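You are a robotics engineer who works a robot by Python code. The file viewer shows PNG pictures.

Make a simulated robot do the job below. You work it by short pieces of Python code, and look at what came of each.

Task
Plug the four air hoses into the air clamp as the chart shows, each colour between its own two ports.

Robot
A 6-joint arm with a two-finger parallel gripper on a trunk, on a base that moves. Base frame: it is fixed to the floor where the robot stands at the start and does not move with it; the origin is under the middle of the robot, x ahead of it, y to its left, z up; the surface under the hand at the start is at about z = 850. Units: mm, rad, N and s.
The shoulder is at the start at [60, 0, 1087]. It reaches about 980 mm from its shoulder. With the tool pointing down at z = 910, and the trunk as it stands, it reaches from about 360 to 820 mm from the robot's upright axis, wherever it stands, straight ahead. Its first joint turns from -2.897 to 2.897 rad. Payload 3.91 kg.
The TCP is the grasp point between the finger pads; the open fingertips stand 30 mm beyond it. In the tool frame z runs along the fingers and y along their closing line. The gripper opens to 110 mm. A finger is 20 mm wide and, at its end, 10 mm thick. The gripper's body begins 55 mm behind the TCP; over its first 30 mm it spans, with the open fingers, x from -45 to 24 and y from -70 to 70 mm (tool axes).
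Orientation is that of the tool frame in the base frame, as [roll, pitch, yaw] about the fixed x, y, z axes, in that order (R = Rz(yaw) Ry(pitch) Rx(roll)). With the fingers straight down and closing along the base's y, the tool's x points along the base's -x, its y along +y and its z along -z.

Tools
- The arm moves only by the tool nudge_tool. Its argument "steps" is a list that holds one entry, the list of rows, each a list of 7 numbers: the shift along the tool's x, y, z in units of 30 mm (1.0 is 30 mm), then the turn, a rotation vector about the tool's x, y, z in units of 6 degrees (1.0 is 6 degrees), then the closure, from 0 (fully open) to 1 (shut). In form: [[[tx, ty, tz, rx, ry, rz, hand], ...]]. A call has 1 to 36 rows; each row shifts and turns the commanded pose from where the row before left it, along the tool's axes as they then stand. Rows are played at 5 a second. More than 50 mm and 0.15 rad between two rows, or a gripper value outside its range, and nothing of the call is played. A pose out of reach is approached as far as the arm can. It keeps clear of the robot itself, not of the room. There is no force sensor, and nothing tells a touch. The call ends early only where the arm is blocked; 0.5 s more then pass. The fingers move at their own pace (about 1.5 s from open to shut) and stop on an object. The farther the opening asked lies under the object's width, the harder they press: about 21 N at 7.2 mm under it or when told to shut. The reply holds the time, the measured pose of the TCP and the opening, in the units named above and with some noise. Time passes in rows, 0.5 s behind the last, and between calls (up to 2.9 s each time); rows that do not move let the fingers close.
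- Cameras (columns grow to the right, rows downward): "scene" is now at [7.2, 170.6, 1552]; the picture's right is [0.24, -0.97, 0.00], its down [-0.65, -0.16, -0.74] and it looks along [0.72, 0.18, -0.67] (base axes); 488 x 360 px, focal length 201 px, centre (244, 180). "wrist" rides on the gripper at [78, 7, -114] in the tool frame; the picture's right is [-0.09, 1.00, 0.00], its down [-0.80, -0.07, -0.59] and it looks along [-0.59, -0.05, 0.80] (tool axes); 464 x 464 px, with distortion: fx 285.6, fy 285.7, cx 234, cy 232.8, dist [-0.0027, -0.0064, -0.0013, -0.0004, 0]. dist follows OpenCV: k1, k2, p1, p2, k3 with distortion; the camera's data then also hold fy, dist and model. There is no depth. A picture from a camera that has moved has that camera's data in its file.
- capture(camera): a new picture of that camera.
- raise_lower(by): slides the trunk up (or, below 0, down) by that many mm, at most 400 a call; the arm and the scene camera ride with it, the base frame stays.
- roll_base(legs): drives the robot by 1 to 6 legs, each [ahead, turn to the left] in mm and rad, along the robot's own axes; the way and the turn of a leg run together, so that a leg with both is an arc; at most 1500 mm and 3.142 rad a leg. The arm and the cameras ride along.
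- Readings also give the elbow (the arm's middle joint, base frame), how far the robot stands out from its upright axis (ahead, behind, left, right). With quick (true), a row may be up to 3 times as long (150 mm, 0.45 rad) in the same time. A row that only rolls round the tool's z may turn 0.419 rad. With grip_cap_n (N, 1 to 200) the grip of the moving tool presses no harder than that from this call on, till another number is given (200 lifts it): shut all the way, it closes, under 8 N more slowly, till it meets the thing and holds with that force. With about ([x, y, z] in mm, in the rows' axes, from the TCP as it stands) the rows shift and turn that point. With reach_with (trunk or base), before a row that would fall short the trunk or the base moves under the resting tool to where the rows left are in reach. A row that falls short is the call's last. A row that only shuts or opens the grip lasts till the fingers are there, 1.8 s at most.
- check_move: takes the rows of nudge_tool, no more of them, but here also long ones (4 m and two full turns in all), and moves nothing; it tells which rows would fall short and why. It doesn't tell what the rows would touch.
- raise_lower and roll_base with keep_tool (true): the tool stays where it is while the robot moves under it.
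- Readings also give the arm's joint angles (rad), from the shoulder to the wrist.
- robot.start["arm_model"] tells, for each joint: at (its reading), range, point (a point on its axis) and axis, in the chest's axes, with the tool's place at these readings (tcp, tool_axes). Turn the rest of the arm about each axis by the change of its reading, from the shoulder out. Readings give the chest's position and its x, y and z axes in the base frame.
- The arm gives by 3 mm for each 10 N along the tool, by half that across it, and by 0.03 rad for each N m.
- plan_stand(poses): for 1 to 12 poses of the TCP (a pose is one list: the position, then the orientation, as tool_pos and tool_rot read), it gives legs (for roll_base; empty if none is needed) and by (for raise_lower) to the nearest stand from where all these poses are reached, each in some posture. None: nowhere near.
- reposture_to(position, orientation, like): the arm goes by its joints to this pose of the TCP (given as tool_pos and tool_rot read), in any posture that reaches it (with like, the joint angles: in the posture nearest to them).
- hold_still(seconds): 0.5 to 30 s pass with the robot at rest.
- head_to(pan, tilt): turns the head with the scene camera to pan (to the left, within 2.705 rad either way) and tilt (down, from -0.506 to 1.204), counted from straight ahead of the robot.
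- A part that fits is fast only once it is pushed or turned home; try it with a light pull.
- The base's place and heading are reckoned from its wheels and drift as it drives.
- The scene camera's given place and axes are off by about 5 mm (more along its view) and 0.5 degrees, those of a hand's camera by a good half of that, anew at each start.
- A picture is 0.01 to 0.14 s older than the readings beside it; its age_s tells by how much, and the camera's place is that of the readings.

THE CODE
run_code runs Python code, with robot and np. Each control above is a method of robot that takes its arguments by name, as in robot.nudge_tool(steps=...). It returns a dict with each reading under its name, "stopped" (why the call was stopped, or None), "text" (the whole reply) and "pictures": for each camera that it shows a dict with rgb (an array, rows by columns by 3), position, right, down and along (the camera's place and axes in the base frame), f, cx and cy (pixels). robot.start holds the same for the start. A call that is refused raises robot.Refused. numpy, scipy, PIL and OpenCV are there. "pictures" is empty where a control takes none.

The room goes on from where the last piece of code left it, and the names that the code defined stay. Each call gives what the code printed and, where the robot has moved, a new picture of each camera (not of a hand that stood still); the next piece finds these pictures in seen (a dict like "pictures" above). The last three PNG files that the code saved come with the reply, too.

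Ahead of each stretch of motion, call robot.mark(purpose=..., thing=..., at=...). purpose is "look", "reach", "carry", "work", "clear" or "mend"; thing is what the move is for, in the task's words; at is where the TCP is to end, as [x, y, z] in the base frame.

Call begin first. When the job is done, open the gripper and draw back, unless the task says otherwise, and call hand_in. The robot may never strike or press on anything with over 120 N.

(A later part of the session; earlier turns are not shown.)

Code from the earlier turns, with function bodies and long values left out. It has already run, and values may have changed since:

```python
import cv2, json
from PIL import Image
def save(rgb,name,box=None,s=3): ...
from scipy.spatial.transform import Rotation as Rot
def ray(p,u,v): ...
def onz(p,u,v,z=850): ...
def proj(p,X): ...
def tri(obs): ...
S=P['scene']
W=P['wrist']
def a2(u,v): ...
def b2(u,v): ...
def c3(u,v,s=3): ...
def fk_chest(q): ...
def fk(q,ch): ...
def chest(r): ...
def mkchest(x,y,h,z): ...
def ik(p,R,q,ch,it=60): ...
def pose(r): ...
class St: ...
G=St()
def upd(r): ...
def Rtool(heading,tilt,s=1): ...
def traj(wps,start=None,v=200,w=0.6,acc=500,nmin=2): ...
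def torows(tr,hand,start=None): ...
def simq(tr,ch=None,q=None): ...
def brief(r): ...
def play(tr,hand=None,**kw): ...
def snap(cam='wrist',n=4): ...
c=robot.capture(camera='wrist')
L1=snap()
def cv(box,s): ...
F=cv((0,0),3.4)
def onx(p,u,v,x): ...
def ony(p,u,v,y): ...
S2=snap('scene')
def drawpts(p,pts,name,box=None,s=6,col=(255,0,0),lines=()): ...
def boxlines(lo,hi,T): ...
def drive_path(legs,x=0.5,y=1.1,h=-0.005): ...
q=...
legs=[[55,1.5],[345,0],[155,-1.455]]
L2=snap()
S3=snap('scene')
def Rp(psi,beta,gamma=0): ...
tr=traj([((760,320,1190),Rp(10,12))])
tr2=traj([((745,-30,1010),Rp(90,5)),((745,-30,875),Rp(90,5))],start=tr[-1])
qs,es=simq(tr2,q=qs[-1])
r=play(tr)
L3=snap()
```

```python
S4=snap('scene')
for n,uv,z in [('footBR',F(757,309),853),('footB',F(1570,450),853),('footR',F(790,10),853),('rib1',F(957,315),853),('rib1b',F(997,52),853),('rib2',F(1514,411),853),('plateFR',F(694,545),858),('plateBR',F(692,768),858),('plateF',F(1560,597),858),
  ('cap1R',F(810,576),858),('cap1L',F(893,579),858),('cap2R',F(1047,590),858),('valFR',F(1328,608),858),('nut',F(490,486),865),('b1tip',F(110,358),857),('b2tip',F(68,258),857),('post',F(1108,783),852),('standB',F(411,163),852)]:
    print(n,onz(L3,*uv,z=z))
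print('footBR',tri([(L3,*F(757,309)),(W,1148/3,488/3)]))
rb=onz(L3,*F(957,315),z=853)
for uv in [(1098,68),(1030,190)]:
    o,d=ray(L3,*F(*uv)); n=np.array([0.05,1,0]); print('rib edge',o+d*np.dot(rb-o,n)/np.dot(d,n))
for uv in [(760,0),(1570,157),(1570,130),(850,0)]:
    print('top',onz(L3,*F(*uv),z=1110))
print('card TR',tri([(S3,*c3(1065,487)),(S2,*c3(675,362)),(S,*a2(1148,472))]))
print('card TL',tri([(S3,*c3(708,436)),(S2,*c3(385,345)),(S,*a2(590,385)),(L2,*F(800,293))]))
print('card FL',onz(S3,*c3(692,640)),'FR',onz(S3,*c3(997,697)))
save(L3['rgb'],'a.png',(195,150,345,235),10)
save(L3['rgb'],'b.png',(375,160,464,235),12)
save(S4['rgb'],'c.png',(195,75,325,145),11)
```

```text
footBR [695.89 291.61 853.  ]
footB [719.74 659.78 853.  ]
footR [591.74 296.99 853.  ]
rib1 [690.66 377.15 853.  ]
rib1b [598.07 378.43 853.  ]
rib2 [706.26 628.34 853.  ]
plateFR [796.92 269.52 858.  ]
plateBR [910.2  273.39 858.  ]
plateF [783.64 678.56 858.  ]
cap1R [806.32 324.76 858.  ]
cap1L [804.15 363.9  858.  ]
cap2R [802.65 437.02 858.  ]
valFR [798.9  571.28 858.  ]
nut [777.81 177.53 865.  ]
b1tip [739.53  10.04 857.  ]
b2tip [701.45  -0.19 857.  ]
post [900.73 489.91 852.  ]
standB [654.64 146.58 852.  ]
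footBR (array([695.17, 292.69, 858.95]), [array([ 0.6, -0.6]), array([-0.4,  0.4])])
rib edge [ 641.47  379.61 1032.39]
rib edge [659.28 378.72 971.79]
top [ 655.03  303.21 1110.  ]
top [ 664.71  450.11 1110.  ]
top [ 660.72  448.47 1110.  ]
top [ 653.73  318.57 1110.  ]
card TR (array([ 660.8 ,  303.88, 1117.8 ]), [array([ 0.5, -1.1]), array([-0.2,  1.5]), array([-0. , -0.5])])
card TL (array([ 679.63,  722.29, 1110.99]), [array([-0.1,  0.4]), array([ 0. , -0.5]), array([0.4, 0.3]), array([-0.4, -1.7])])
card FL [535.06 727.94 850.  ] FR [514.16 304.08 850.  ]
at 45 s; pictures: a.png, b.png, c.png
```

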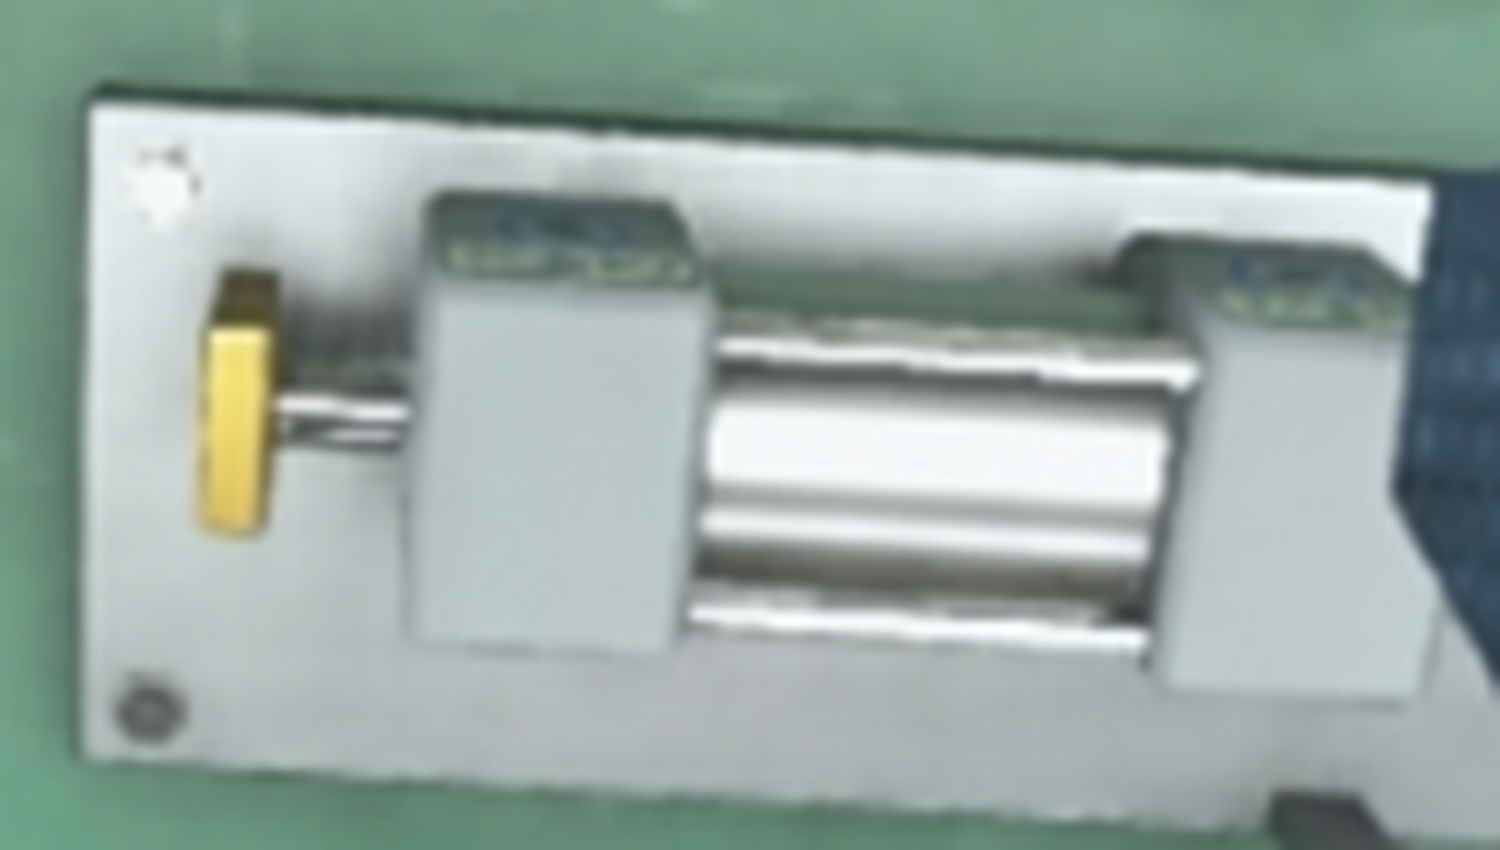

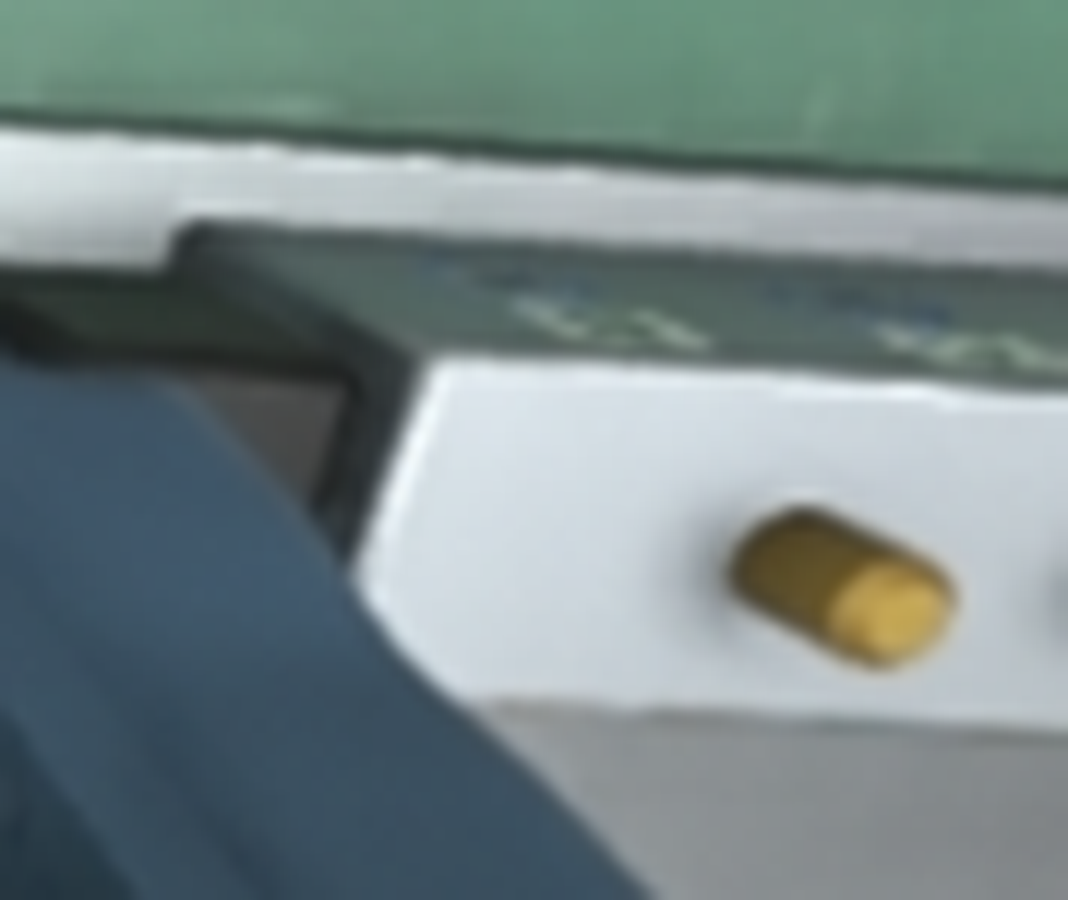

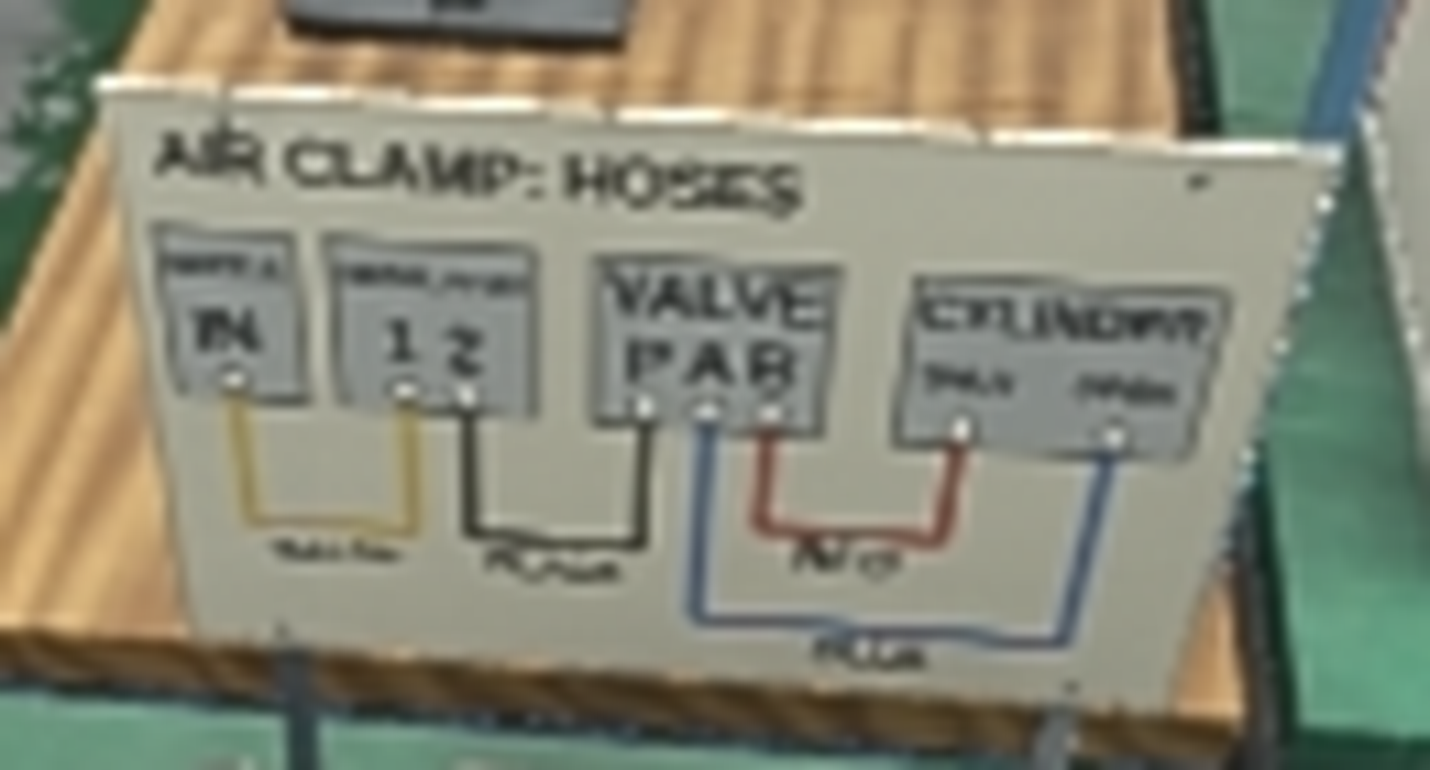

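```python
a=onz(W,746/3,537/3,857); b=onz(W,686/3,552/3,857); print(a,b,np.degrees(np.arctan2(a[1]-b[1],a[0]-b[0])))
def H(w): return 1-w/110.
tr=traj([((725,130,1130),Rp(55,5)),((706,-30,975),Rp(98,0))])
qs,es=simq(tr); print(qs[::3],es.max())
robot.mark(purpose="reach",thing="blue hose, first plug",at=[706,-30,873])
r=play(tr,hand=np.minimum(1,np.linspace(0.1,1.5,len(tr)))*H(32))
L4=snap(); save(L4['rgb'],'a.png',(0,0,464,280),3.4); save(L4['rgb'],'b.png',(150,110,290,230),10)
```

```text
[708.15  -0.26 857.  ] [716.58 -46.67 857.  ] 100.29137570090444
[[ 0.28  0.55  0.    1.42 -0.09  1.36 -0.4 ]
 [ 0.41  0.55  0.    1.47 -0.12  1.24 -0.84]
 [ 0.56  0.6   0.    1.47 -0.11  1.09 -1.34]
 [ 0.69  0.72  0.    1.4  -0.06  1.01 -1.84]
 [ 0.8   0.93  0.    1.23 -0.02  0.97 -2.33]] 0.008186044830641268
t 48.0 pos [707.4 -28.6 976.9] w 32.1 stopped None | meas-cmd [1.4 1.4 1.9] [ 0.17  0.06 -0.05] | q [0.831, 1.021, 0.0, 1.138, 0.002, 0.986, -2.489] chest [157.6, 450.4, 1178.0]
at 48 s; pictures: scene, wrist, a.png, b.png
```

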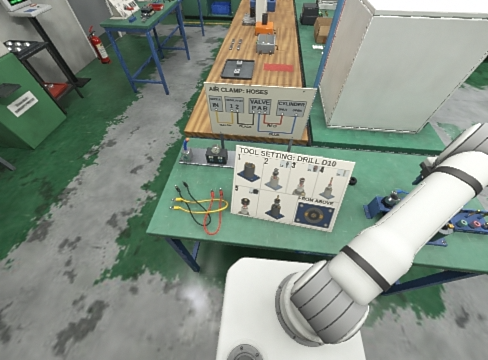

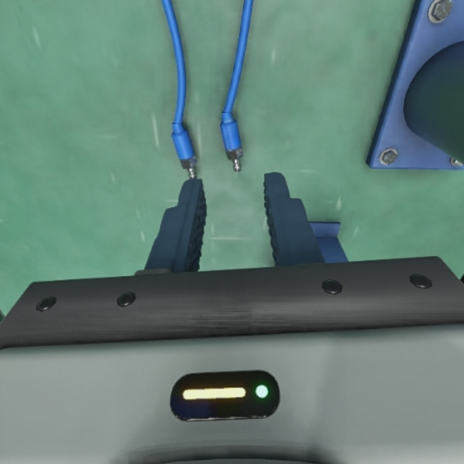

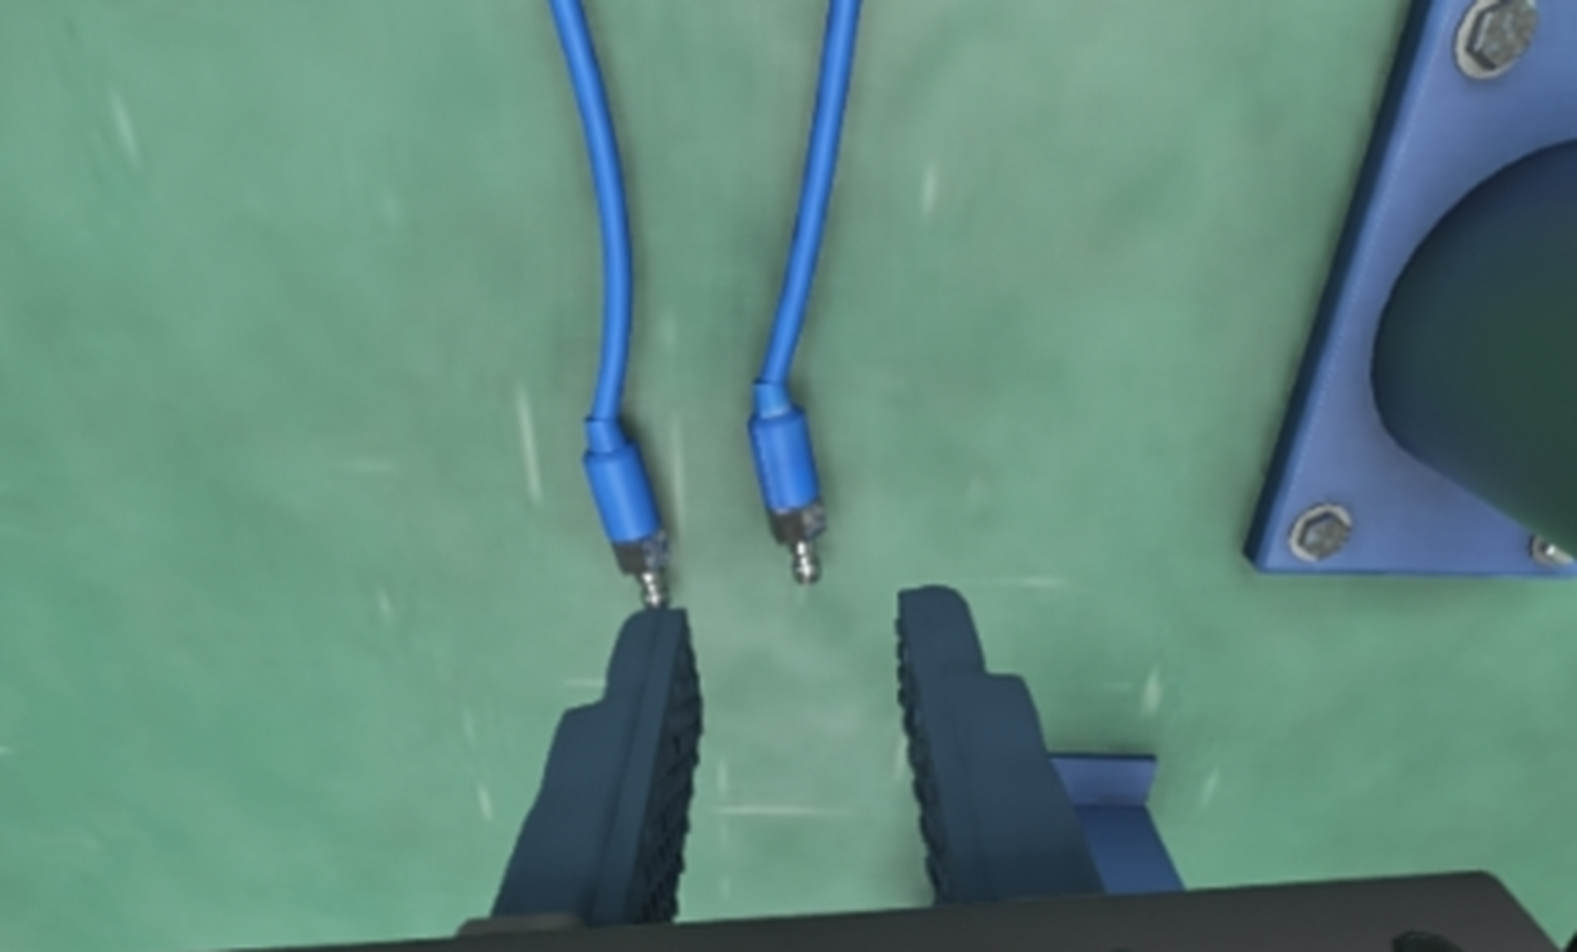

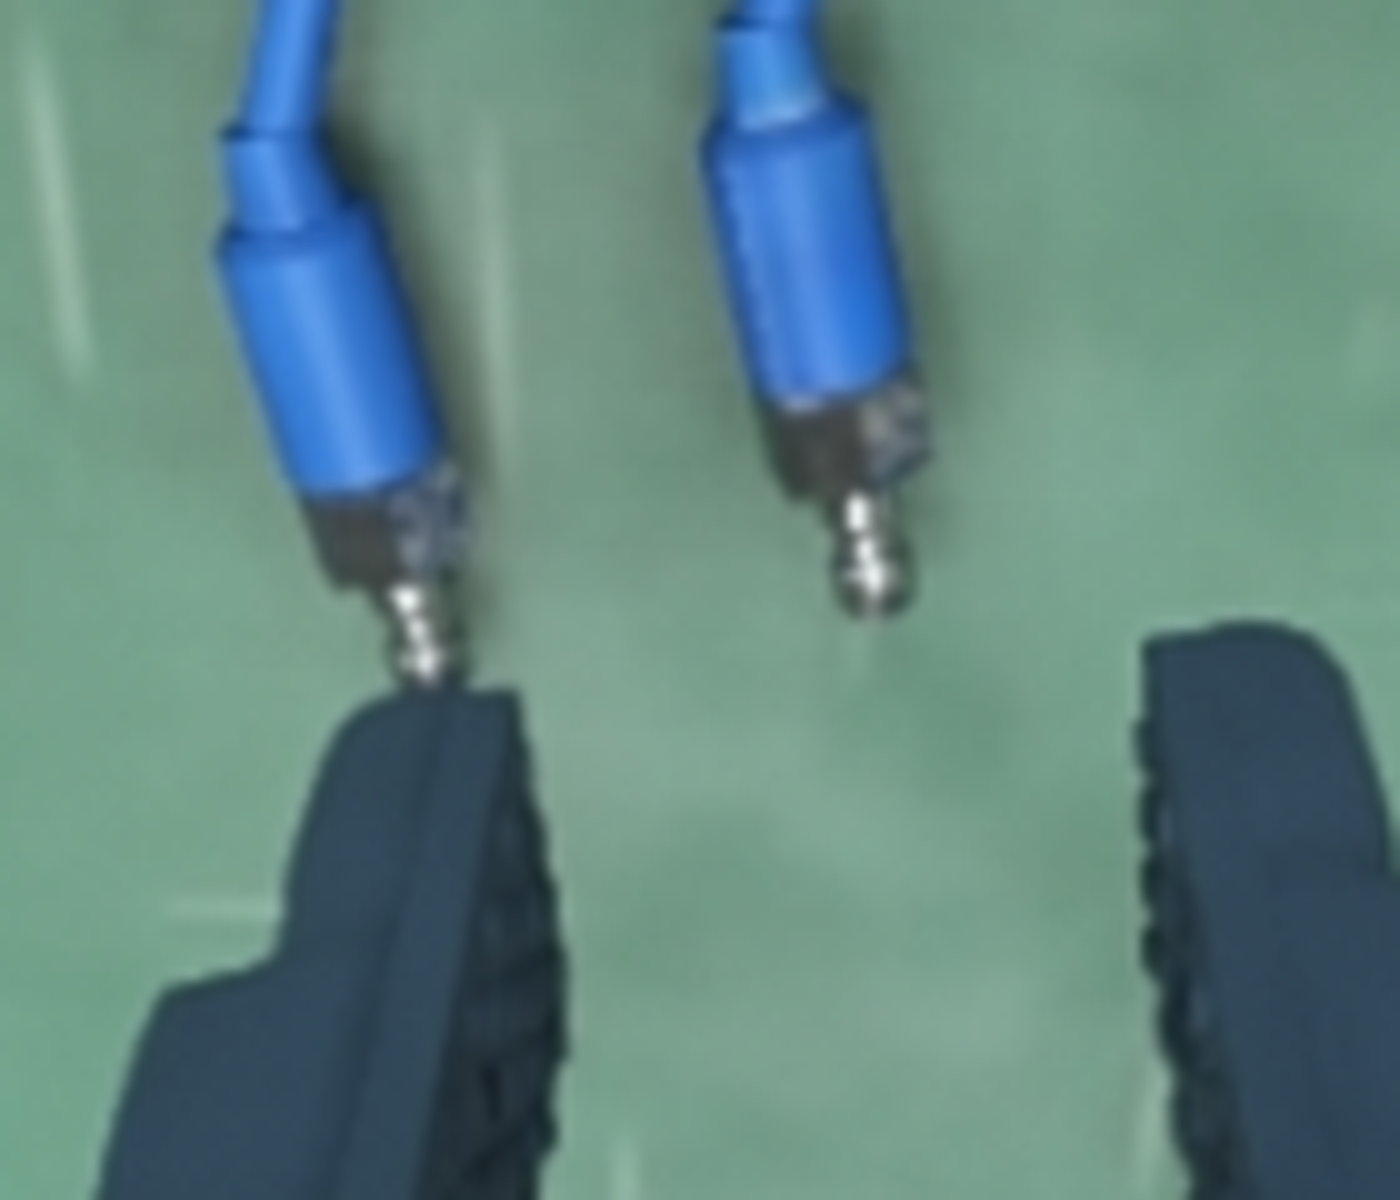

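```python
D=cv((150,110),10)
def tool_cam(p):
    tp,tR=p['tool']; return tR.T@(p['position']-tp), tR.T@np.stack([p['right'],p['down'],p['along']],1)
np.set_printoptions(precision=3)
for p in (L1,L2,L3,L4): print(tool_cam(p)[0],Rot.from_matrix(tool_cam(p)[1]).as_rotvec())
np.set_printoptions(precision=2)
for n,uv in dict(ball=(872,572),rear=(765,30),slvL=(703,160),slvR=(868,125),slvL2=(757,385),slvR2=(912,350),hexL=(785,490),hexR=(930,450),ballL=(832,572),ballR=(914,570),ball1=(427,655),rear1=(272,140)).items():
    print(n,onz(L4,*D(*uv),z=857))
def intool(p,u,v,axis,val):
    o,d=ray(p,u,v); tp,tR=p['tool']; o=tR.T@(o-tp); d=tR.T@d; return o+d*(val-o[axis])/d[axis]
print(intool(L4,*D(517,690),2,30),intool(L4,*D(1143,642),2,30))
print(intool(L3,*F(442,628),2,30),intool(L3,*F(1149,570),2,30),intool(L3,*F(478,727),2,30),intool(L3,*F(1137,677),2,30))
def ortho(p,x0,x1,y0,y1,z=850,res=1.0):
    xs=np.arange(x1,x0,-res); ys=np.arange(y1,y0,-res)
    Y,X=np.meshgrid(ys,xs); Pw=np.stack([X.ravel(),Y.ravel(),np.full(X.size,z)],1)
    uv=proj(p,Pw).reshape(X.shape+(2,)).astype(np.float32)
    return cv2.remap(p['rgb'],uv[...,0],uv[...,1],cv2.INTER_CUBIC)
o=[ortho(p,540,900,-120,200,res=0.7) for p in (L3,L4,W)]
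Image.fromarray(np.hstack(o)).save('a.png')
o=[ortho(p,660,1000,520,800,res=0.6) for p in (L2,L3)]
Image.fromarray(np.hstack(o)).save('b.png')
```

```text
[  76.959    7.672 -114.406] [-0.479 -0.524  1.599]
[  77.719    7.376 -112.754] [-0.482 -0.526  1.598]
[  77.439    6.292 -112.524] [-0.483 -0.528  1.595]
[  79.106    6.722 -112.434] [-0.48  -0.527  1.597]
ball [704.53  -6.91 857.  ]
rear [715.22 -50.82 857.  ]
slvL [719.8  -40.82 857.  ]
slvR [706.9  -44.15 857.  ]
slvL2 [714.97 -22.88 857.  ]
slvR2 [702.31 -26.46 857.  ]
hexL [712.31 -13.92 857.  ]
hexR [700.26 -18.04 857.  ]
ballL [707.98  -6.74 857.  ]
ballR [700.92  -7.27 857.  ]
ball1 [743.22   2.81 857.  ]
rear1 [753.77 -40.66 857.  ]
[ 12.35 -17.33  30.  ] [12.17 16.64 30.  ]
[ 10.13 -57.49  30.  ] [10.44 55.61 30.  ] [ -9.03 -57.03  30.  ] [-8.78 56.07 30.  ]
at 48 s; pictures: a.png, b.png
```

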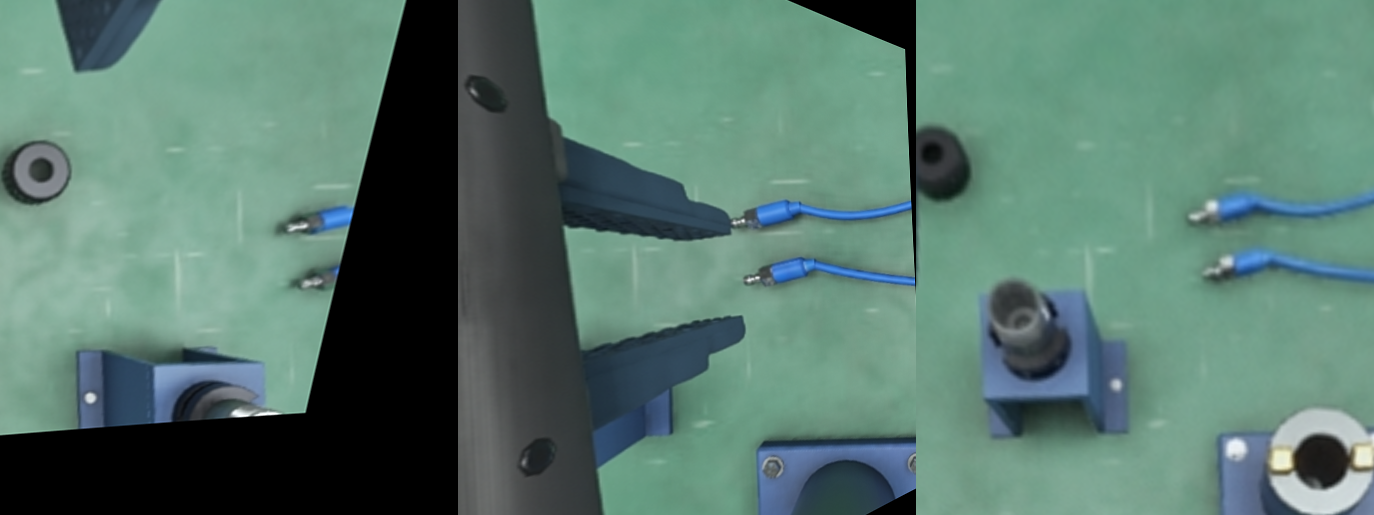

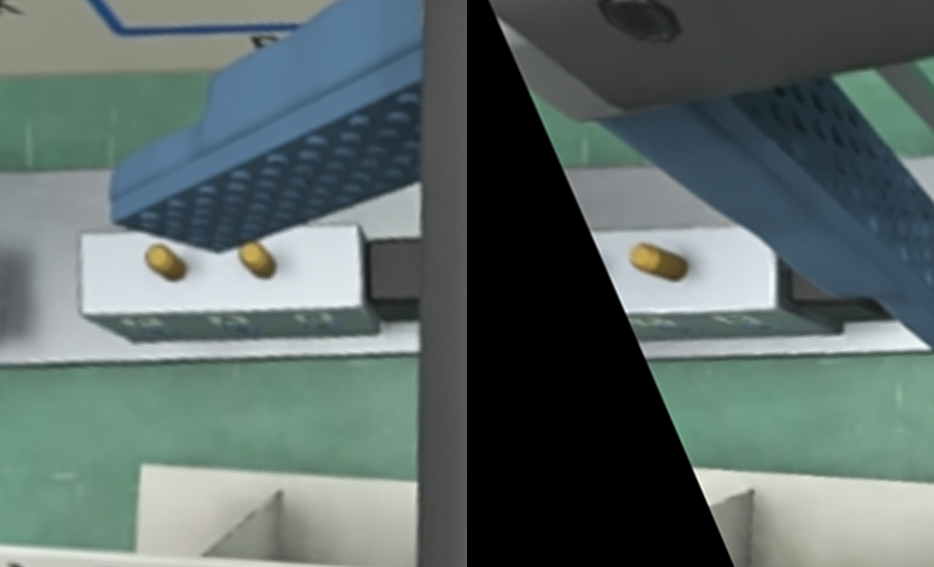

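```python
np.set_printoptions(precision=3)
pm=G.r['pictures']['wrist']; print('at move end',pm['position'],G.r['tool_pos'],G.r['tool_rot'],pm['age_s']); print('snap',L4['position'], 'seen',seen['wrist']['position'])
r=upd(robot.hold_still(seconds=0.5)); print(r['tool_pos'],r['tool_rot'],r['joint angles'],r['time_s'])
c=robot.capture(camera='wrist')['pictures']['wrist']; print(c['position'],c['along'],L4['along'])
for p in (L3,L4):
    tp,tR=p['cmd']; print(tR.T@(p['position']-tp))
print(fk(r['joint angles'],chest(r))[0])
np.set_printoptions(precision=2)
print(np.abs(c['rgb'].astype(float)-L4['rgb']).mean())
```

```text
Traceback (most recent call last):
  File "code18", line 3, in <module>
    pm=G.r['pictures']['wrist']; print('at move end',pm['position'],G.r['tool_pos'],G.r['tool_rot'],pm['age_s']); print('snap',L4['position'], 'seen',seen['wrist']['position'])
       ~~~~~~~~~~~~~~~^^^^^^^^^
KeyError: 'wrist'
at 48 s; pictures: none, as the robot has not moved
```

```python
np.set_printoptions(precision=3)
print('at move end',G.r['tool_pos'],G.r['tool_rot']); print('snap',L4['position'], 'seen',{k:v['position'] for k,v in seen.items()})
r=upd(robot.hold_still(seconds=0.5)); print(r['tool_pos'],r['tool_rot'],r['joint angles'],r['time_s'])
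c=robot.capture(camera='wrist')['pictures']['wrist']; print(c['position'],c['along'],L4['along'])
tp,tR=pose(r); print(tR.T@(c['position']-tp))
for p in (L3,L4):
    tp,tR=p['cmd']; print(tR.T@(p['position']-tp))
print(fk(r['joint angles'],chest(r))[0])
np.set_printoptions(precision=2)
print(np.abs(c['rgb'].astype(float)-L4['rgb']).mean())
```

```text
at move end [707.4, -28.6, 976.9] [3.141, 0.003, -1.432]
snap [ 711.8 -108.2 1089.1] seen {'scene': array([ 146.9,  608.4, 1628.4]), 'wrist': array([ 711.8, -108.2, 1089.1])}
[707.2, -29.1, 976.7] [3.141, 0.001, -1.434] [0.831, 1.021, 0.0, 1.138, 0.002, 0.984, -2.487] 48.5
[ 711.5 -108.6 1088.9] [-0.028  0.596 -0.803] [-0.029  0.596 -0.802]
[  79.231    6.648 -112.275]
[  77.141    6.799 -113.747]
[  78.246    5.14  -114.1  ]
[708.452 -30.32  975.923]
3.8172407600079272
at 49 s; pictures: scene, wrist
```

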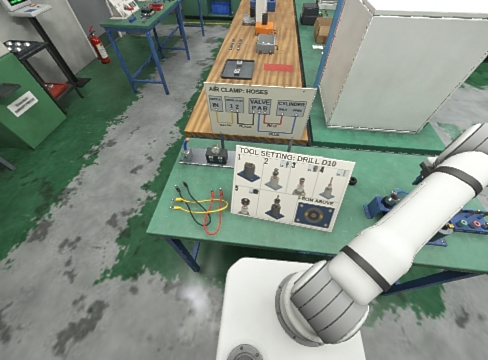

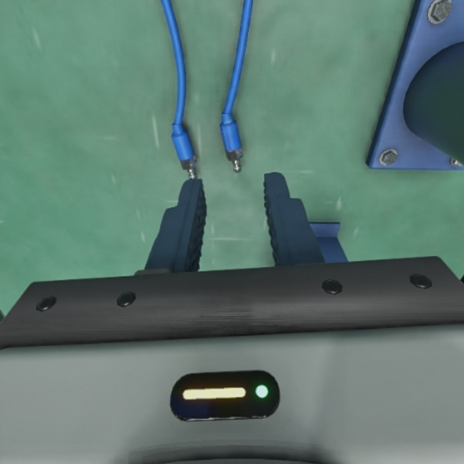

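```python
W['tool']=pose(robot.start)
L5=snap()
vs=[W,L1,L2,L3,L4,L5]
Am=np.vstack([np.hstack([np.eye(3),p['tool'][1]]) for p in vs]); bm=np.concatenate([p['position']-p['tool'][0] for p in vs])
x,*_=np.linalg.lstsq(Am,bm,rcond=None); print(x,(Am@x-bm).reshape(-1,3))
for p in vs: print(np.degrees(Rot.from_matrix(tool_cam(p)[1]@tool_cam(W)[1].T).as_rotvec()))
# shift between orthophotos of the table
def hp(im):
    g=im.astype(np.float32).mean(2); return cv2.GaussianBlur(g,(0,0),1.2)-cv2.GaussianBlur(g,(0,0),12)
def green(im):
    f=im.astype(float); m=(f[...,1]>f[...,0]+14)&(f[...,1]>f[...,2]+5)&(f[...,1]>95)
    return cv2.erode(cv2.morphologyEx(m.astype(np.uint8),cv2.MORPH_CLOSE,np.ones((3,3))),np.ones((13,13)))
def match_table(p1,p2,x0,x1,y0,y1,z=850,res=1.0,win=22,sr=14,step=16,thr=0.6):
    o1,o2=ortho(p1,x0,x1,y0,y1,z,res),ortho(p2,x0,x1,y0,y1,z,res)
    m1,m2=green(o1),green(o2)
    def hpm(o,m):
        g=o.astype(np.float32).mean(2); m=cv2.dilate(m,np.ones((9,9))).astype(np.float32)
        return (cv2.GaussianBlur(g*m,(0,0),1.3)/(cv2.GaussianBlur(m,(0,0),1.3)+1e-3)-cv2.GaussianBlur(g*m,(0,0),8)/(cv2.GaussianBlur(m,(0,0),8)+1e-3))*m
    g1,g2=hpm(o1,m1),hpm(o2,m2); out=[]
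    for i in range(win+sr,o1.shape[0]-win-sr,step):
        for j in range(win+sr,o1.shape[1]-win-sr,step):
            if m1[i-win:i+win+1,j-win:j+win+1].mean()<.93 or m2[i-win:i+win+1,j-win:j+win+1].mean()<.85: continue
            c=cv2.matchTemplate(g2[i-win-sr:i+win+sr+1,j-win-sr:j+win+sr+1],g1[i-win:i+win+1,j-win:j+win+1],cv2.TM_CCOEFF_NORMED)
            a,b=np.unravel_index(c.argmax(),c.shape)
            if c.max()<thr or min(a,b)<1 or max(a,b)>2*sr-1: continue
            ha=c[a-1,b]-2*c[a,b]+c[a+1,b]; hb=c[a,b-1]-2*c[a,b]+c[a,b+1]
            if max(ha,hb)>-0.015: continue
            da=a-sr+.5*(c[a-1,b]-c[a+1,b])/ha; db=b-sr+.5*(c[a,b-1]-c[a,b+1])/hb
            X1=np.array([x1-i*res,y1-j*res,z]); X2=X1-res*np.array([da,db,0])
            out.append((X1,X2,c.max(),proj(p1,X1),proj(p2,X2)))
    return out
M34=match_table(L3,L4,560,1000,-150,280); print(len(M34))
for m in M34: print(m[0],m[1]-m[0],round(float(m[2]),2))
M23=match_table(L2,L3,660,1000,480,760,win=16); print(len(M23))
for m in M23: print(m[0],m[1]-m[0],round(float(m[2]),2))
```

```text
[   0.53   -0.7    -0.62   78.25    7.09 -113.48] [[-0.02 -0.18 -1.55]
 [-0.04  0.83 -0.22]
 [ 0.25 -0.92  0.26]
 [-0.2  -0.02  0.49]
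 [ 0.05  0.09  0.43]
 [-0.04  0.2   0.59]]
[-0.  0. -0.]
[0.09 0.11 0.08]
[ 0.04 -0.07  0.06]
[ 0.15 -0.2  -0.09]
[ 0.18 -0.08  0.06]
[ 0.18 -0.15  0.03]
33
[884.  52. 850.] [ 3.4  -0.02  0.  ] 0.74
[884.  36. 850.] [3.45 0.53 0.  ] 0.75
[884.  20. 850.] [3.4  1.15 0.  ] 0.7
[884.   4. 850.] [3.35 0.57 0.  ] 0.65
[868.  20. 850.] [3.19 1.19 0.  ] 0.6
[868. -12. 850.] [2.77 0.06 0.  ] 0.64
[868. -28. 850.] [2.51 0.53 0.  ] 0.62
[868. -44. 850.] [1.88 1.09 0.  ] 0.73
[852.  84. 850.] [-3.1  -6.84  0.  ] 0.62
[852. -28. 850.] [3.61 1.   0.  ] 0.64
[852. -44. 850.] [3.   0.73 0.  ] 0.75
[836. -12. 850.] [3.57 0.8  0.  ] 0.66
[836. -28. 850.] [4.04 0.91 0.  ] 0.71
[820.   4. 850.] [3.48 1.09 0.  ] 0.66
[820. -12. 850.] [3.66 0.83 0.  ] 0.76
[820. -28. 850.] [3.87 0.67 0.  ] 0.81
[804.  52. 850.] [3.57 0.93 0.  ] 0.64
[804.  36. 850.] [3.17 1.01 0.  ] 0.64
[804.  20. 850.] [3.23 1.07 0.  ] 0.64
[804.   4. 850.] [3.28 0.93 0.  ] 0.63
[804. -12. 850.] [3.57 0.83 0.  ] 0.71
[804. -28. 850.] [3.31 0.45 0.  ] 0.79
[788.  20. 850.] [2.72 1.23 0.  ] 0.72
[788.   4. 850.] [2.86 1.44 0.  ] 0.62
[788. -12. 850.] [3.63 0.47 0.  ] 0.88
[788. -28. 850.] [3.62 0.36 0.  ] 0.92
[708.  84. 850.] [3.53 0.47 0.  ] 0.95
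[708.  68. 850.] [3.55 0.55 0.  ] 0.96
[708.  52. 850.] [3.6  1.01 0.  ] 0.94
[708.  36. 850.] [3.27 0.82 0.  ] 0.92
[708.  20. 850.] [2.91 1.17 0.  ] 0.77
[692.  84. 850.] [4.32 0.43 0.  ] 0.94
[692.  68. 850.] [3.95 0.54 0.  ] 0.94
10
[762. 650. 850.] [ 1.08 -3.62  0.  ] 0.82
[762. 634. 850.] [ 0.44 -3.84  0.  ] 0.82
[762. 618. 850.] [ 0.01 -3.23  0.  ] 0.79
[762. 570. 850.] [ 2.53 -3.41  0.  ] 0.71
[746. 650. 850.] [ 1.42 -3.15  0.  ] 0.83
[746. 634. 850.] [ 2.19 -3.56  0.  ] 0.9
[746. 618. 850.] [ 0.99 -3.29  0.  ] 0.82
[746. 602. 850.] [ 0.59 -3.01  0.  ] 0.83
[746. 586. 850.] [ 0.62 -2.97  0.  ] 0.9
[746. 570. 850.] [ 0.76 -2.41  0.  ] 0.79
at 49 s; pictures: none, as the robot has not moved
```

```python
from scipy.optimize import least_squares
c0=np.array([78.,7.,-114.]); Rc0=Rot.from_matrix([tool_cam(p)[1] for p in (W,L1,L2,L3,L4)]).mean().as_matrix()
def camtool(p):
    p=p.get('raw',p)
    Rw=Rot.from_matrix(np.stack([p['right'],p['down'],p['along']],1)).as_matrix(); R=Rw@Rc0.T
    return p['position']-R@c0,R
def mkcam(p,T,mount):
    q=dict(p); tp,tR=T; Rw=tR@Rot.from_rotvec(mount[3:]).as_matrix()@Rc0
    q.update(position=tp+tR@(c0+mount[:3]),right=Rw[:,0],down=Rw[:,1],along=Rw[:,2],tool=T,raw=p.get('raw',p)); return q
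save(L3['rgb'],'a.png',(115,175,155,225),20);save(L3['rgb'],'b.png',(322,158,362,208),20)
for p in (L3,L4,L5): print(camtool(p)[0]-p['cmd'][0],np.degrees(Rot.from_matrix(camtool(p)[1]@p['cmd'][1].T).as_rotvec()))
FING=[((10,-1,109.8),F(442,628)),((10,1,109.8),F(1149,570)),((-10,-1,109.8),F(478,727)),((-10,1,109.8),F(1137,677)),((10,-1,32.1),D(517,690)),((10,1,32.1),D(1143,642))]
def ba(views,matches,verbose=True):
    ids={p['id']:i for i,p in enumerate(views)}; n=len(views)
    def cams(x):
        out=[]
        for i,p in enumerate(views):
            tp,tR=camtool(p); d=x[9+6*i:15+6*i]
            out.append(mkcam(p,(tp+d[:3],Rot.from_rotvec(d[3:]).as_matrix()@tR),x[:6]))
        return out
    def res(x):
        cs=cams(x); r=[x[:3]/2.0,x[3:6]/0.005,[(x[6])/3,x[7]/1.0,x[8]/1.0]]
        d=x[9:].reshape(-1,6); r+=[(d[:,:3]/0.5).ravel(),(d[:,3:]/0.0015).ravel()]
        c=mkcam(views[0],(np.zeros(3),np.eye(3)),x[:6])
        for (xx,s,w),uv in FING: r.append((proj(c,[xx*(1+0*x[8]),s*(w/2+x[7]),30+x[8]])-uv)/0.7)
        for a,b,M in matches:
            ca,cb=cs[ids[a]],cs[ids[b]]
            e=np.array([(onz(ca,*m[3],z=850+x[6])-onz(cb,*m[4],z=850+x[6]))[:2] for m in M]).ravel()
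            r.append(np.sign(e)*np.sqrt(np.log1p((e/0.6)**2)))
        return np.concatenate(r)
    s=least_squares(res,np.zeros(9+6*n),x_scale=np.r_[[1]*3,[.003]*3,1,1,1,([1]*3+[.003]*3)*n],diff_step=None)
    x=s.x; sd=np.sqrt(np.diag(np.linalg.inv(s.jac.T@s.jac)))
    if verbose:
        print('mount',x[:3],np.degrees(x[3:6]),'table',850+x[6],'pad',x[7],'tip',x[8],'cost',s.cost); print('sd',sd[:3],np.degrees(sd[3:6]),sd[6:9])
        for i,p in enumerate(views): print(p['id'],x[9+6*i:12+6*i],np.degrees(x[12+6*i:15+6*i]))
    return x,cams(x)
MT=[(L3['id'],L4['id'],M34),(L2['id'],L3['id'],M23)]
x,cs=ba([L2,L3,L4],MT); G.mount=x[:6]; G.tz=850+x[6]
def cal(p): return mkcam(p,camtool(p),G.mount)
C4=cal(L4)
a=onz(C4,*D(872,572),z=G.tz+6.5); b=onz(C4,*D(765,30),z=G.tz+9); print(a,b,np.degrees(np.arctan2(a[1]-b[1],a[0]-b[0])))
```

```text
[ 1.3   0.14 -0.22] [ 0.09 -0.22 -0.01]
[2.04 0.43 0.38] [ 0.2  -0.02 -0.09]
[ 1.88 -0.04  0.13] [ 0.17 -0.03 -0.17]
mount [-1.3  -0.78  1.37] [-0.15 -0.15 -0.22] table 849.2959279683007 pad 1.2314919487393503 tip -0.6011512719892462 cost 26.237825328706887
sd [0.56 0.33 1.04] [0.1  0.11 0.08] [1.24 0.29 0.84]
2 [ 0.14 -0.08 -0.02] [-0.02 -0.03 -0.02]
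4 [-0.1   0.08  0.05] [0. 0. 0.]
6 [-0.04 -0.   -0.01] [-0.01 -0.03  0.03]
[704.04  -5.   855.8 ] [714.87 -49.55 858.3 ] 103.66707457494604
at 49 s; pictures: a.png, b.png
```

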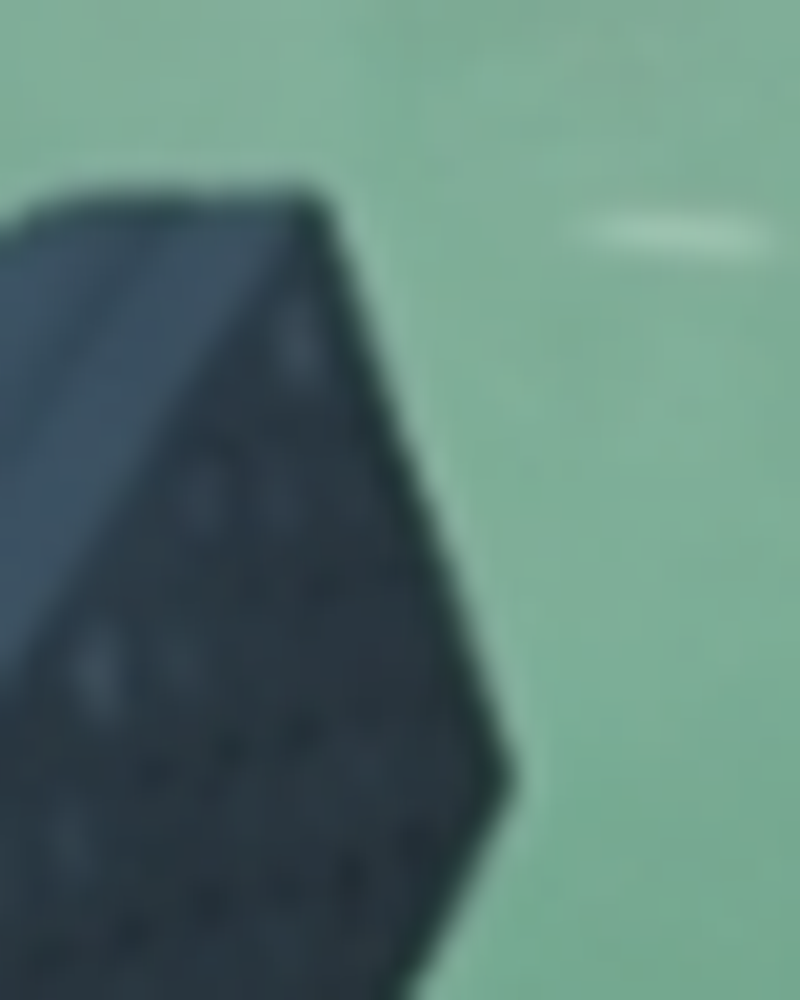

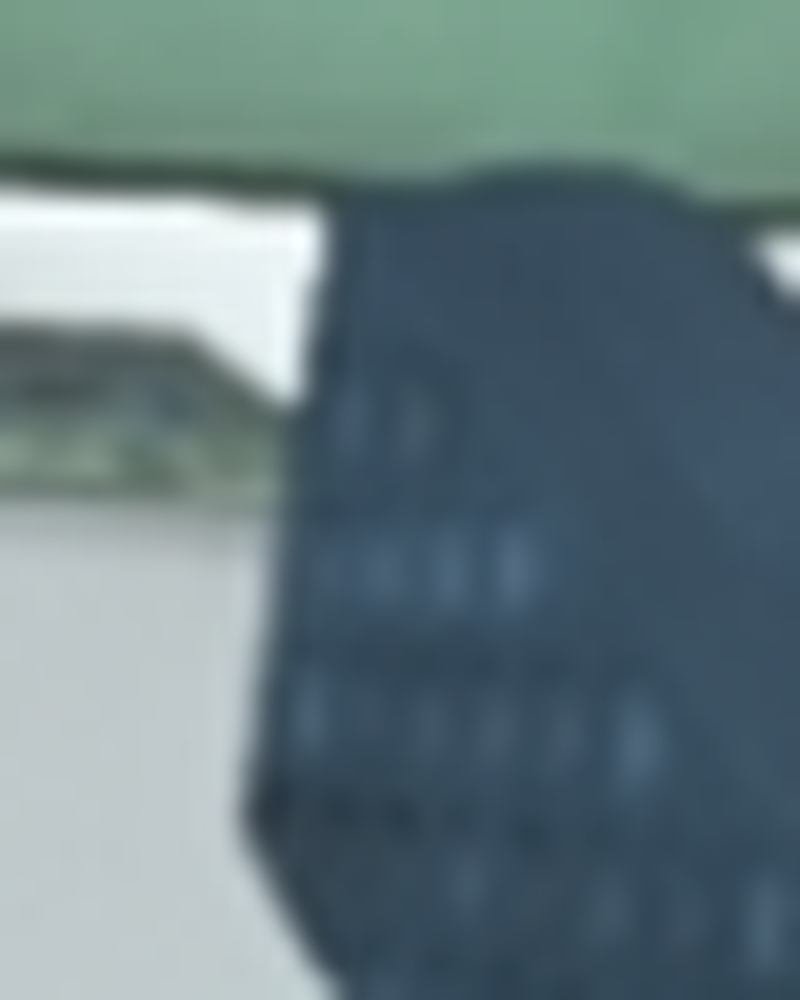

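```python
G.cmd=(G.cmd[0]+[1.6,0.1,0.1],G.cmd[1])
def dirv(psi): return np.array([np.cos(np.radians(psi)),np.sin(np.radians(psi)),0])
psi=103.7; g=a-29*dirv(psi); print(g)
r=play(traj([((g[0],g[1],903),Rp(psi,0))],v=150))
L6=snap(); C6=cal(L6); print(camtool(L6)[0]-G.cmd[0])
drawpts(C6,[a,b],'a.png',(165,110,305,230),10)
```

```text
[710.91 -33.17 855.8 ]
t 49.8 pos [710.6 -32.4 904.1] w 32.1 stopped None | meas-cmd [-0.31  0.77  1.1 ] [0.12 0.24 0.04] | q [0.829, 1.148, 0.0, 1.089, -0.002, 0.908, -2.587] chest [157.5, 450.4, 1178.0]
[-0.65  0.02  1.22]
at 50 s; pictures: scene, wrist, a.png
```

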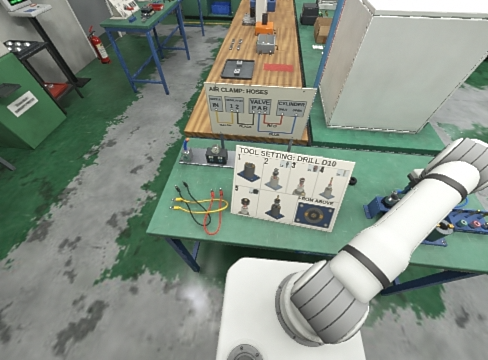

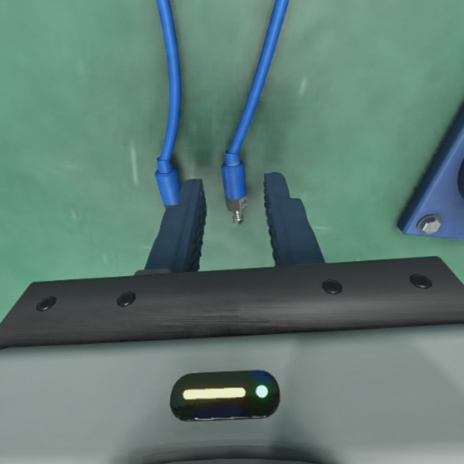

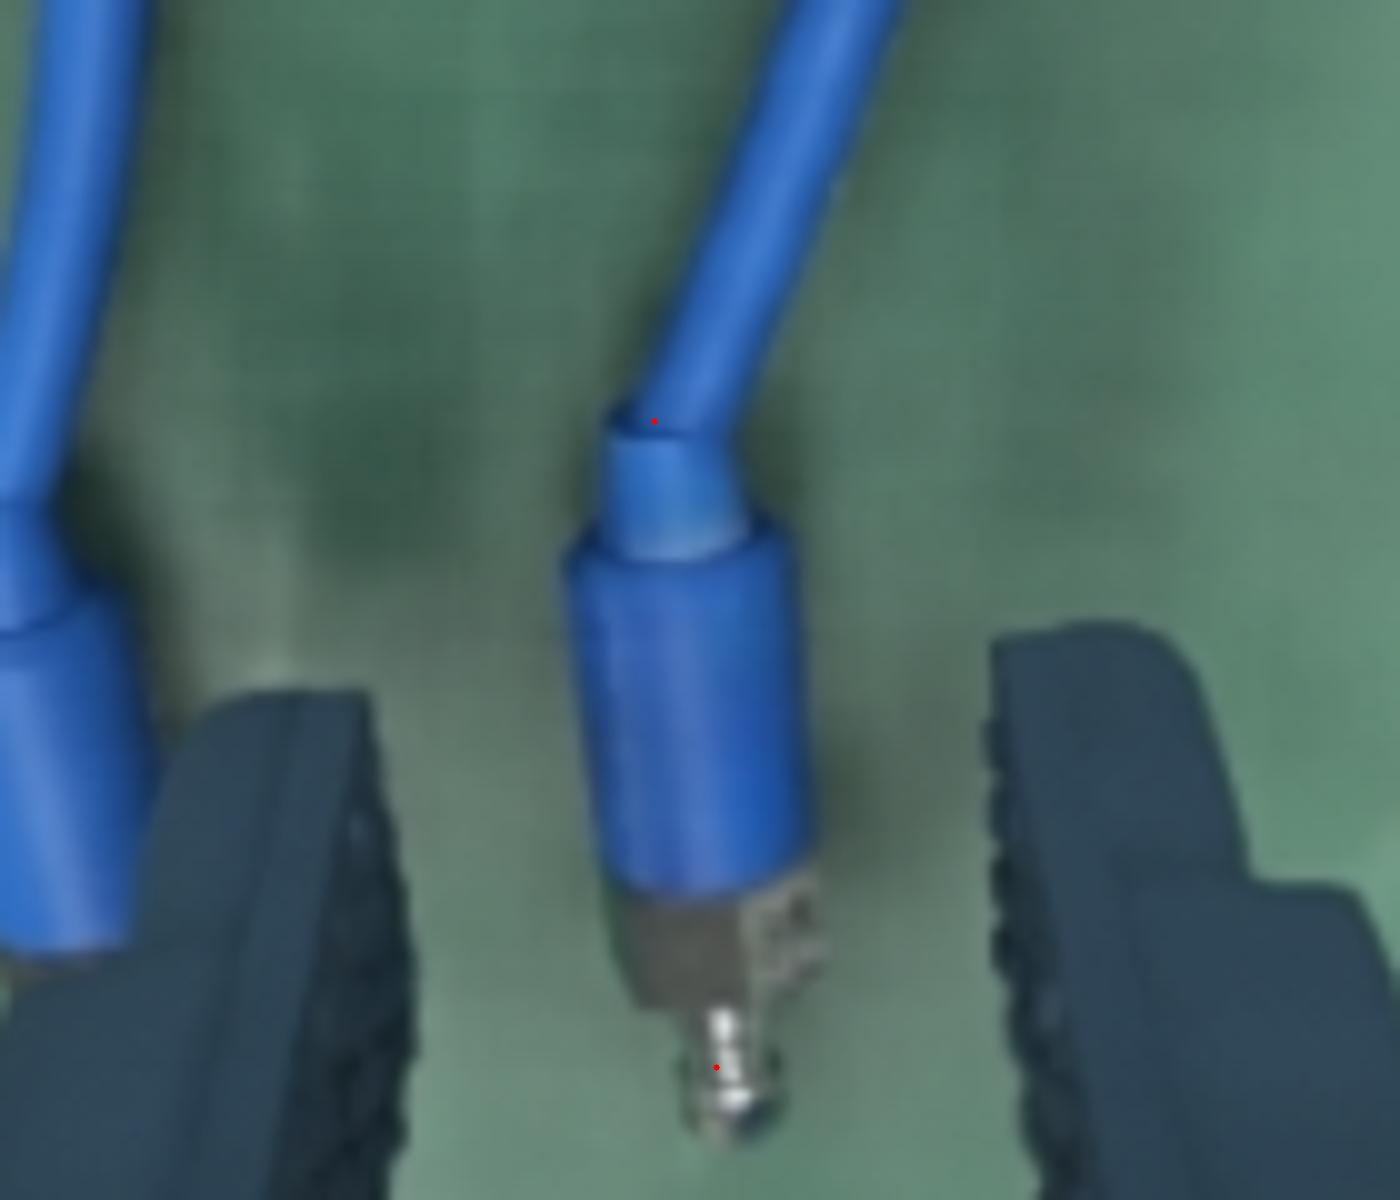

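```python
E=cv((165,110),10)
M46=match_table(C4,C6,600,840,-130,80,z=G.tz,res=0.7,sr=8,step=20); print(len(M46))
print(np.array([np.r_[m[0][:2],(m[1]-m[0])[:2]] for m in M46]))
M36=match_table(cal(L3),C6,600,860,-130,100,z=G.tz,sr=8); print(len(M36))
MT=[(L3['id'],L4['id'],M34),(L2['id'],L3['id'],M23),(L4['id'],L6['id'],M46),(L3['id'],L6['id'],M36)]
x,cs=ba([L2,L3,L4,L6],MT); G.mount=x[:6]; G.tz=850+x[6]
c4,c6=cs[2],cs[3]
print('ball',tri([(c4,*D(872,572)),(c6,*E(732,1085))]))
print('slv rear',tri([(c4,*D(785,138)),(c6,*E(678,545))]))
for n,uv in dict(ball=(732,1085),slvL=(565,570),slvR=(792,538),slvL2=(606,870),slvR2=(812,850),hexL=(636,1000),hexR=(830,960),ballL=(682,1085),ballR=(783,1085),boot=(668,415)).items():
    X=onz(c6,*E(*uv),z=G.tz+7); print(n,X,c6['tool'][1].T@(X-c6['tool'][0]))
```

```text
53
[[819.    59.    -0.66   1.68]
 [819.    45.    -0.76   1.45]
 [819.    31.    -0.37   1.32]
 [819.    17.    -0.29   1.43]
 [819.     3.    -0.29   1.44]
 [819.   -11.    -0.33   1.12]
 [819.   -25.    -0.1    1.07]
 [819.   -39.     0.06   1.24]
 [819.   -53.    -0.11   0.99]
 [819.   -67.    -0.24   0.45]
 [805.    59.    -0.36   1.79]
 [805.    45.    -0.4    1.64]
 [805.    31.    -0.36   1.27]
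 [805.    17.    -0.29   1.47]
 [805.     3.    -0.29   1.43]
 [805.   -11.    -0.31   1.  ]
 [805.   -25.    -0.22   1.  ]
 [805.   -39.    -0.36   1.05]
 [805.   -53.    -0.54   0.87]
 [805.   -67.    -0.27   0.59]
 [805.   -81.    -0.26   0.47]
 [791.    31.    -0.51   1.71]
 [791.    17.    -0.14   1.84]
 [791.     3.    -0.22   1.  ]
 [791.   -11.    -0.29   0.62]
 [791.   -25.    -0.42   0.94]
 [791.   -39.    -0.44   0.81]
 [791.   -53.    -0.49   0.51]
 [791.   -67.    -0.31   0.6 ]
 [791.   -81.    -0.3    0.57]
 [777.     3.    -0.29   0.47]
 [777.   -53.    -0.64   0.82]
 [777.   -67.    -1.06  -0.28]
 [777.   -81.    -0.6    0.54]
 [679.   -81.    -1.29   0.77]
 [679.   -95.    -1.28   0.46]
 [665.   -53.    -0.98   0.39]
 [665.   -81.    -0.9    0.82]
 [665.   -95.    -1.18  -0.07]
 [651.   -39.    -1.67   0.25]
 [651.   -53.    -1.67   0.4 ]
 [651.   -81.    -2.23   0.27]
 [651.   -95.    -2.08  -0.02]
 [637.   -39.    -2.19   0.41]
 [637.   -67.    -3.39  -1.06]
 [637.   -81.    -1.6   -0.09]
 [637.   -95.    -1.29   0.21]
 [623.   -11.    -0.84   1.1 ]
 [623.   -39.    -1.64   0.77]
 [623.   -53.    -1.72  -0.09]
 [623.   -67.    -2.09  -0.64]
 [623.   -81.    -1.14  -0.24]
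 [623.   -95.    -0.92   0.19]]
5
mount [-1.25 -0.76  1.26] [-0.16 -0.16 -0.18] table 850.1610996359069 pad 1.2441544451865676 tip -0.6794721005503103 cost 41.656655153580225
sd [0.55 0.32 1.03] [0.09 0.1  0.07] [1.14 0.29 0.83]
2 [ 0.18 -0.17 -0.04] [-0.04 -0.04 -0.02]
4 [-0.23  0.01  0.23] [-0.02  0.03  0.01]
6 [-0.45  0.12  0.46] [ 0.02 -0.02  0.06]
8 [ 0.5   0.04 -0.66] [-0.02  0.01 -0.03]
ball (array([703.66,  -5.66, 858.2 ]), [array([ 0., -0.]), array([-0.,  0.])])
slv rear (array([712.5, -39.1, 850.2]), [array([ 0.2, -0.1]), array([-0.2,  0.1])])
ball [703.51  -4.98 857.16] [-28.97   0.2   46.44]
slvL [719.2  -39.56 857.16] [ 8.34 -6.81 46.36]
slvR [706.27 -43.56 857.16] [ 9.16  6.7  46.4 ]
slvL2 [714.05 -19.92 857.16] [-11.96  -6.49  46.4 ]
slvR2 [701.4  -23.3  857.16] [-11.68   6.61  46.44]
hexL [710.8  -10.62 857.16] [-21.76  -5.54  46.42]
hexR [698.8  -15.53 857.16] [-19.85   7.28  46.45]
ballL [706.81  -4.48 857.16] [-28.68  -3.12  46.43]
ballR [700.14  -5.5  857.16] [-29.28   3.6   46.45]
boot [714.57 -49.79 857.16] [17.18  0.11 46.37]
at 50 s; pictures: none, as the robot has not moved
```

```python
tr=traj([((G.cmd[0][0],G.cmd[0][1],881.0),None)],v=80,acc=250)
tr=tr+[tr[-1],tr[-1]]
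r=play(tr,hand=[G.hand]*(len(tr)-1)+[1.0])
L7=snap(); C7=cal(L7); print(camtool(L7)[0]-G.cmd[0])
drawpts(C7,[],'a.png',(175,140,305,270),10)
```

```text
t 51.6 pos [710.7 -33.2 883. ] w 12.7 stopped None | meas-cmd [-0.21 -0.03  2.  ] [ 0.12 -0.01  0.04] | q [0.831, 1.185, 0.0, 1.077, 0.002, 0.88, -2.59] chest [157.5, 450.2, 1178.0]
[-0.28 -0.27 -0.04]
at 52 s; pictures: scene, wrist, a.png
```

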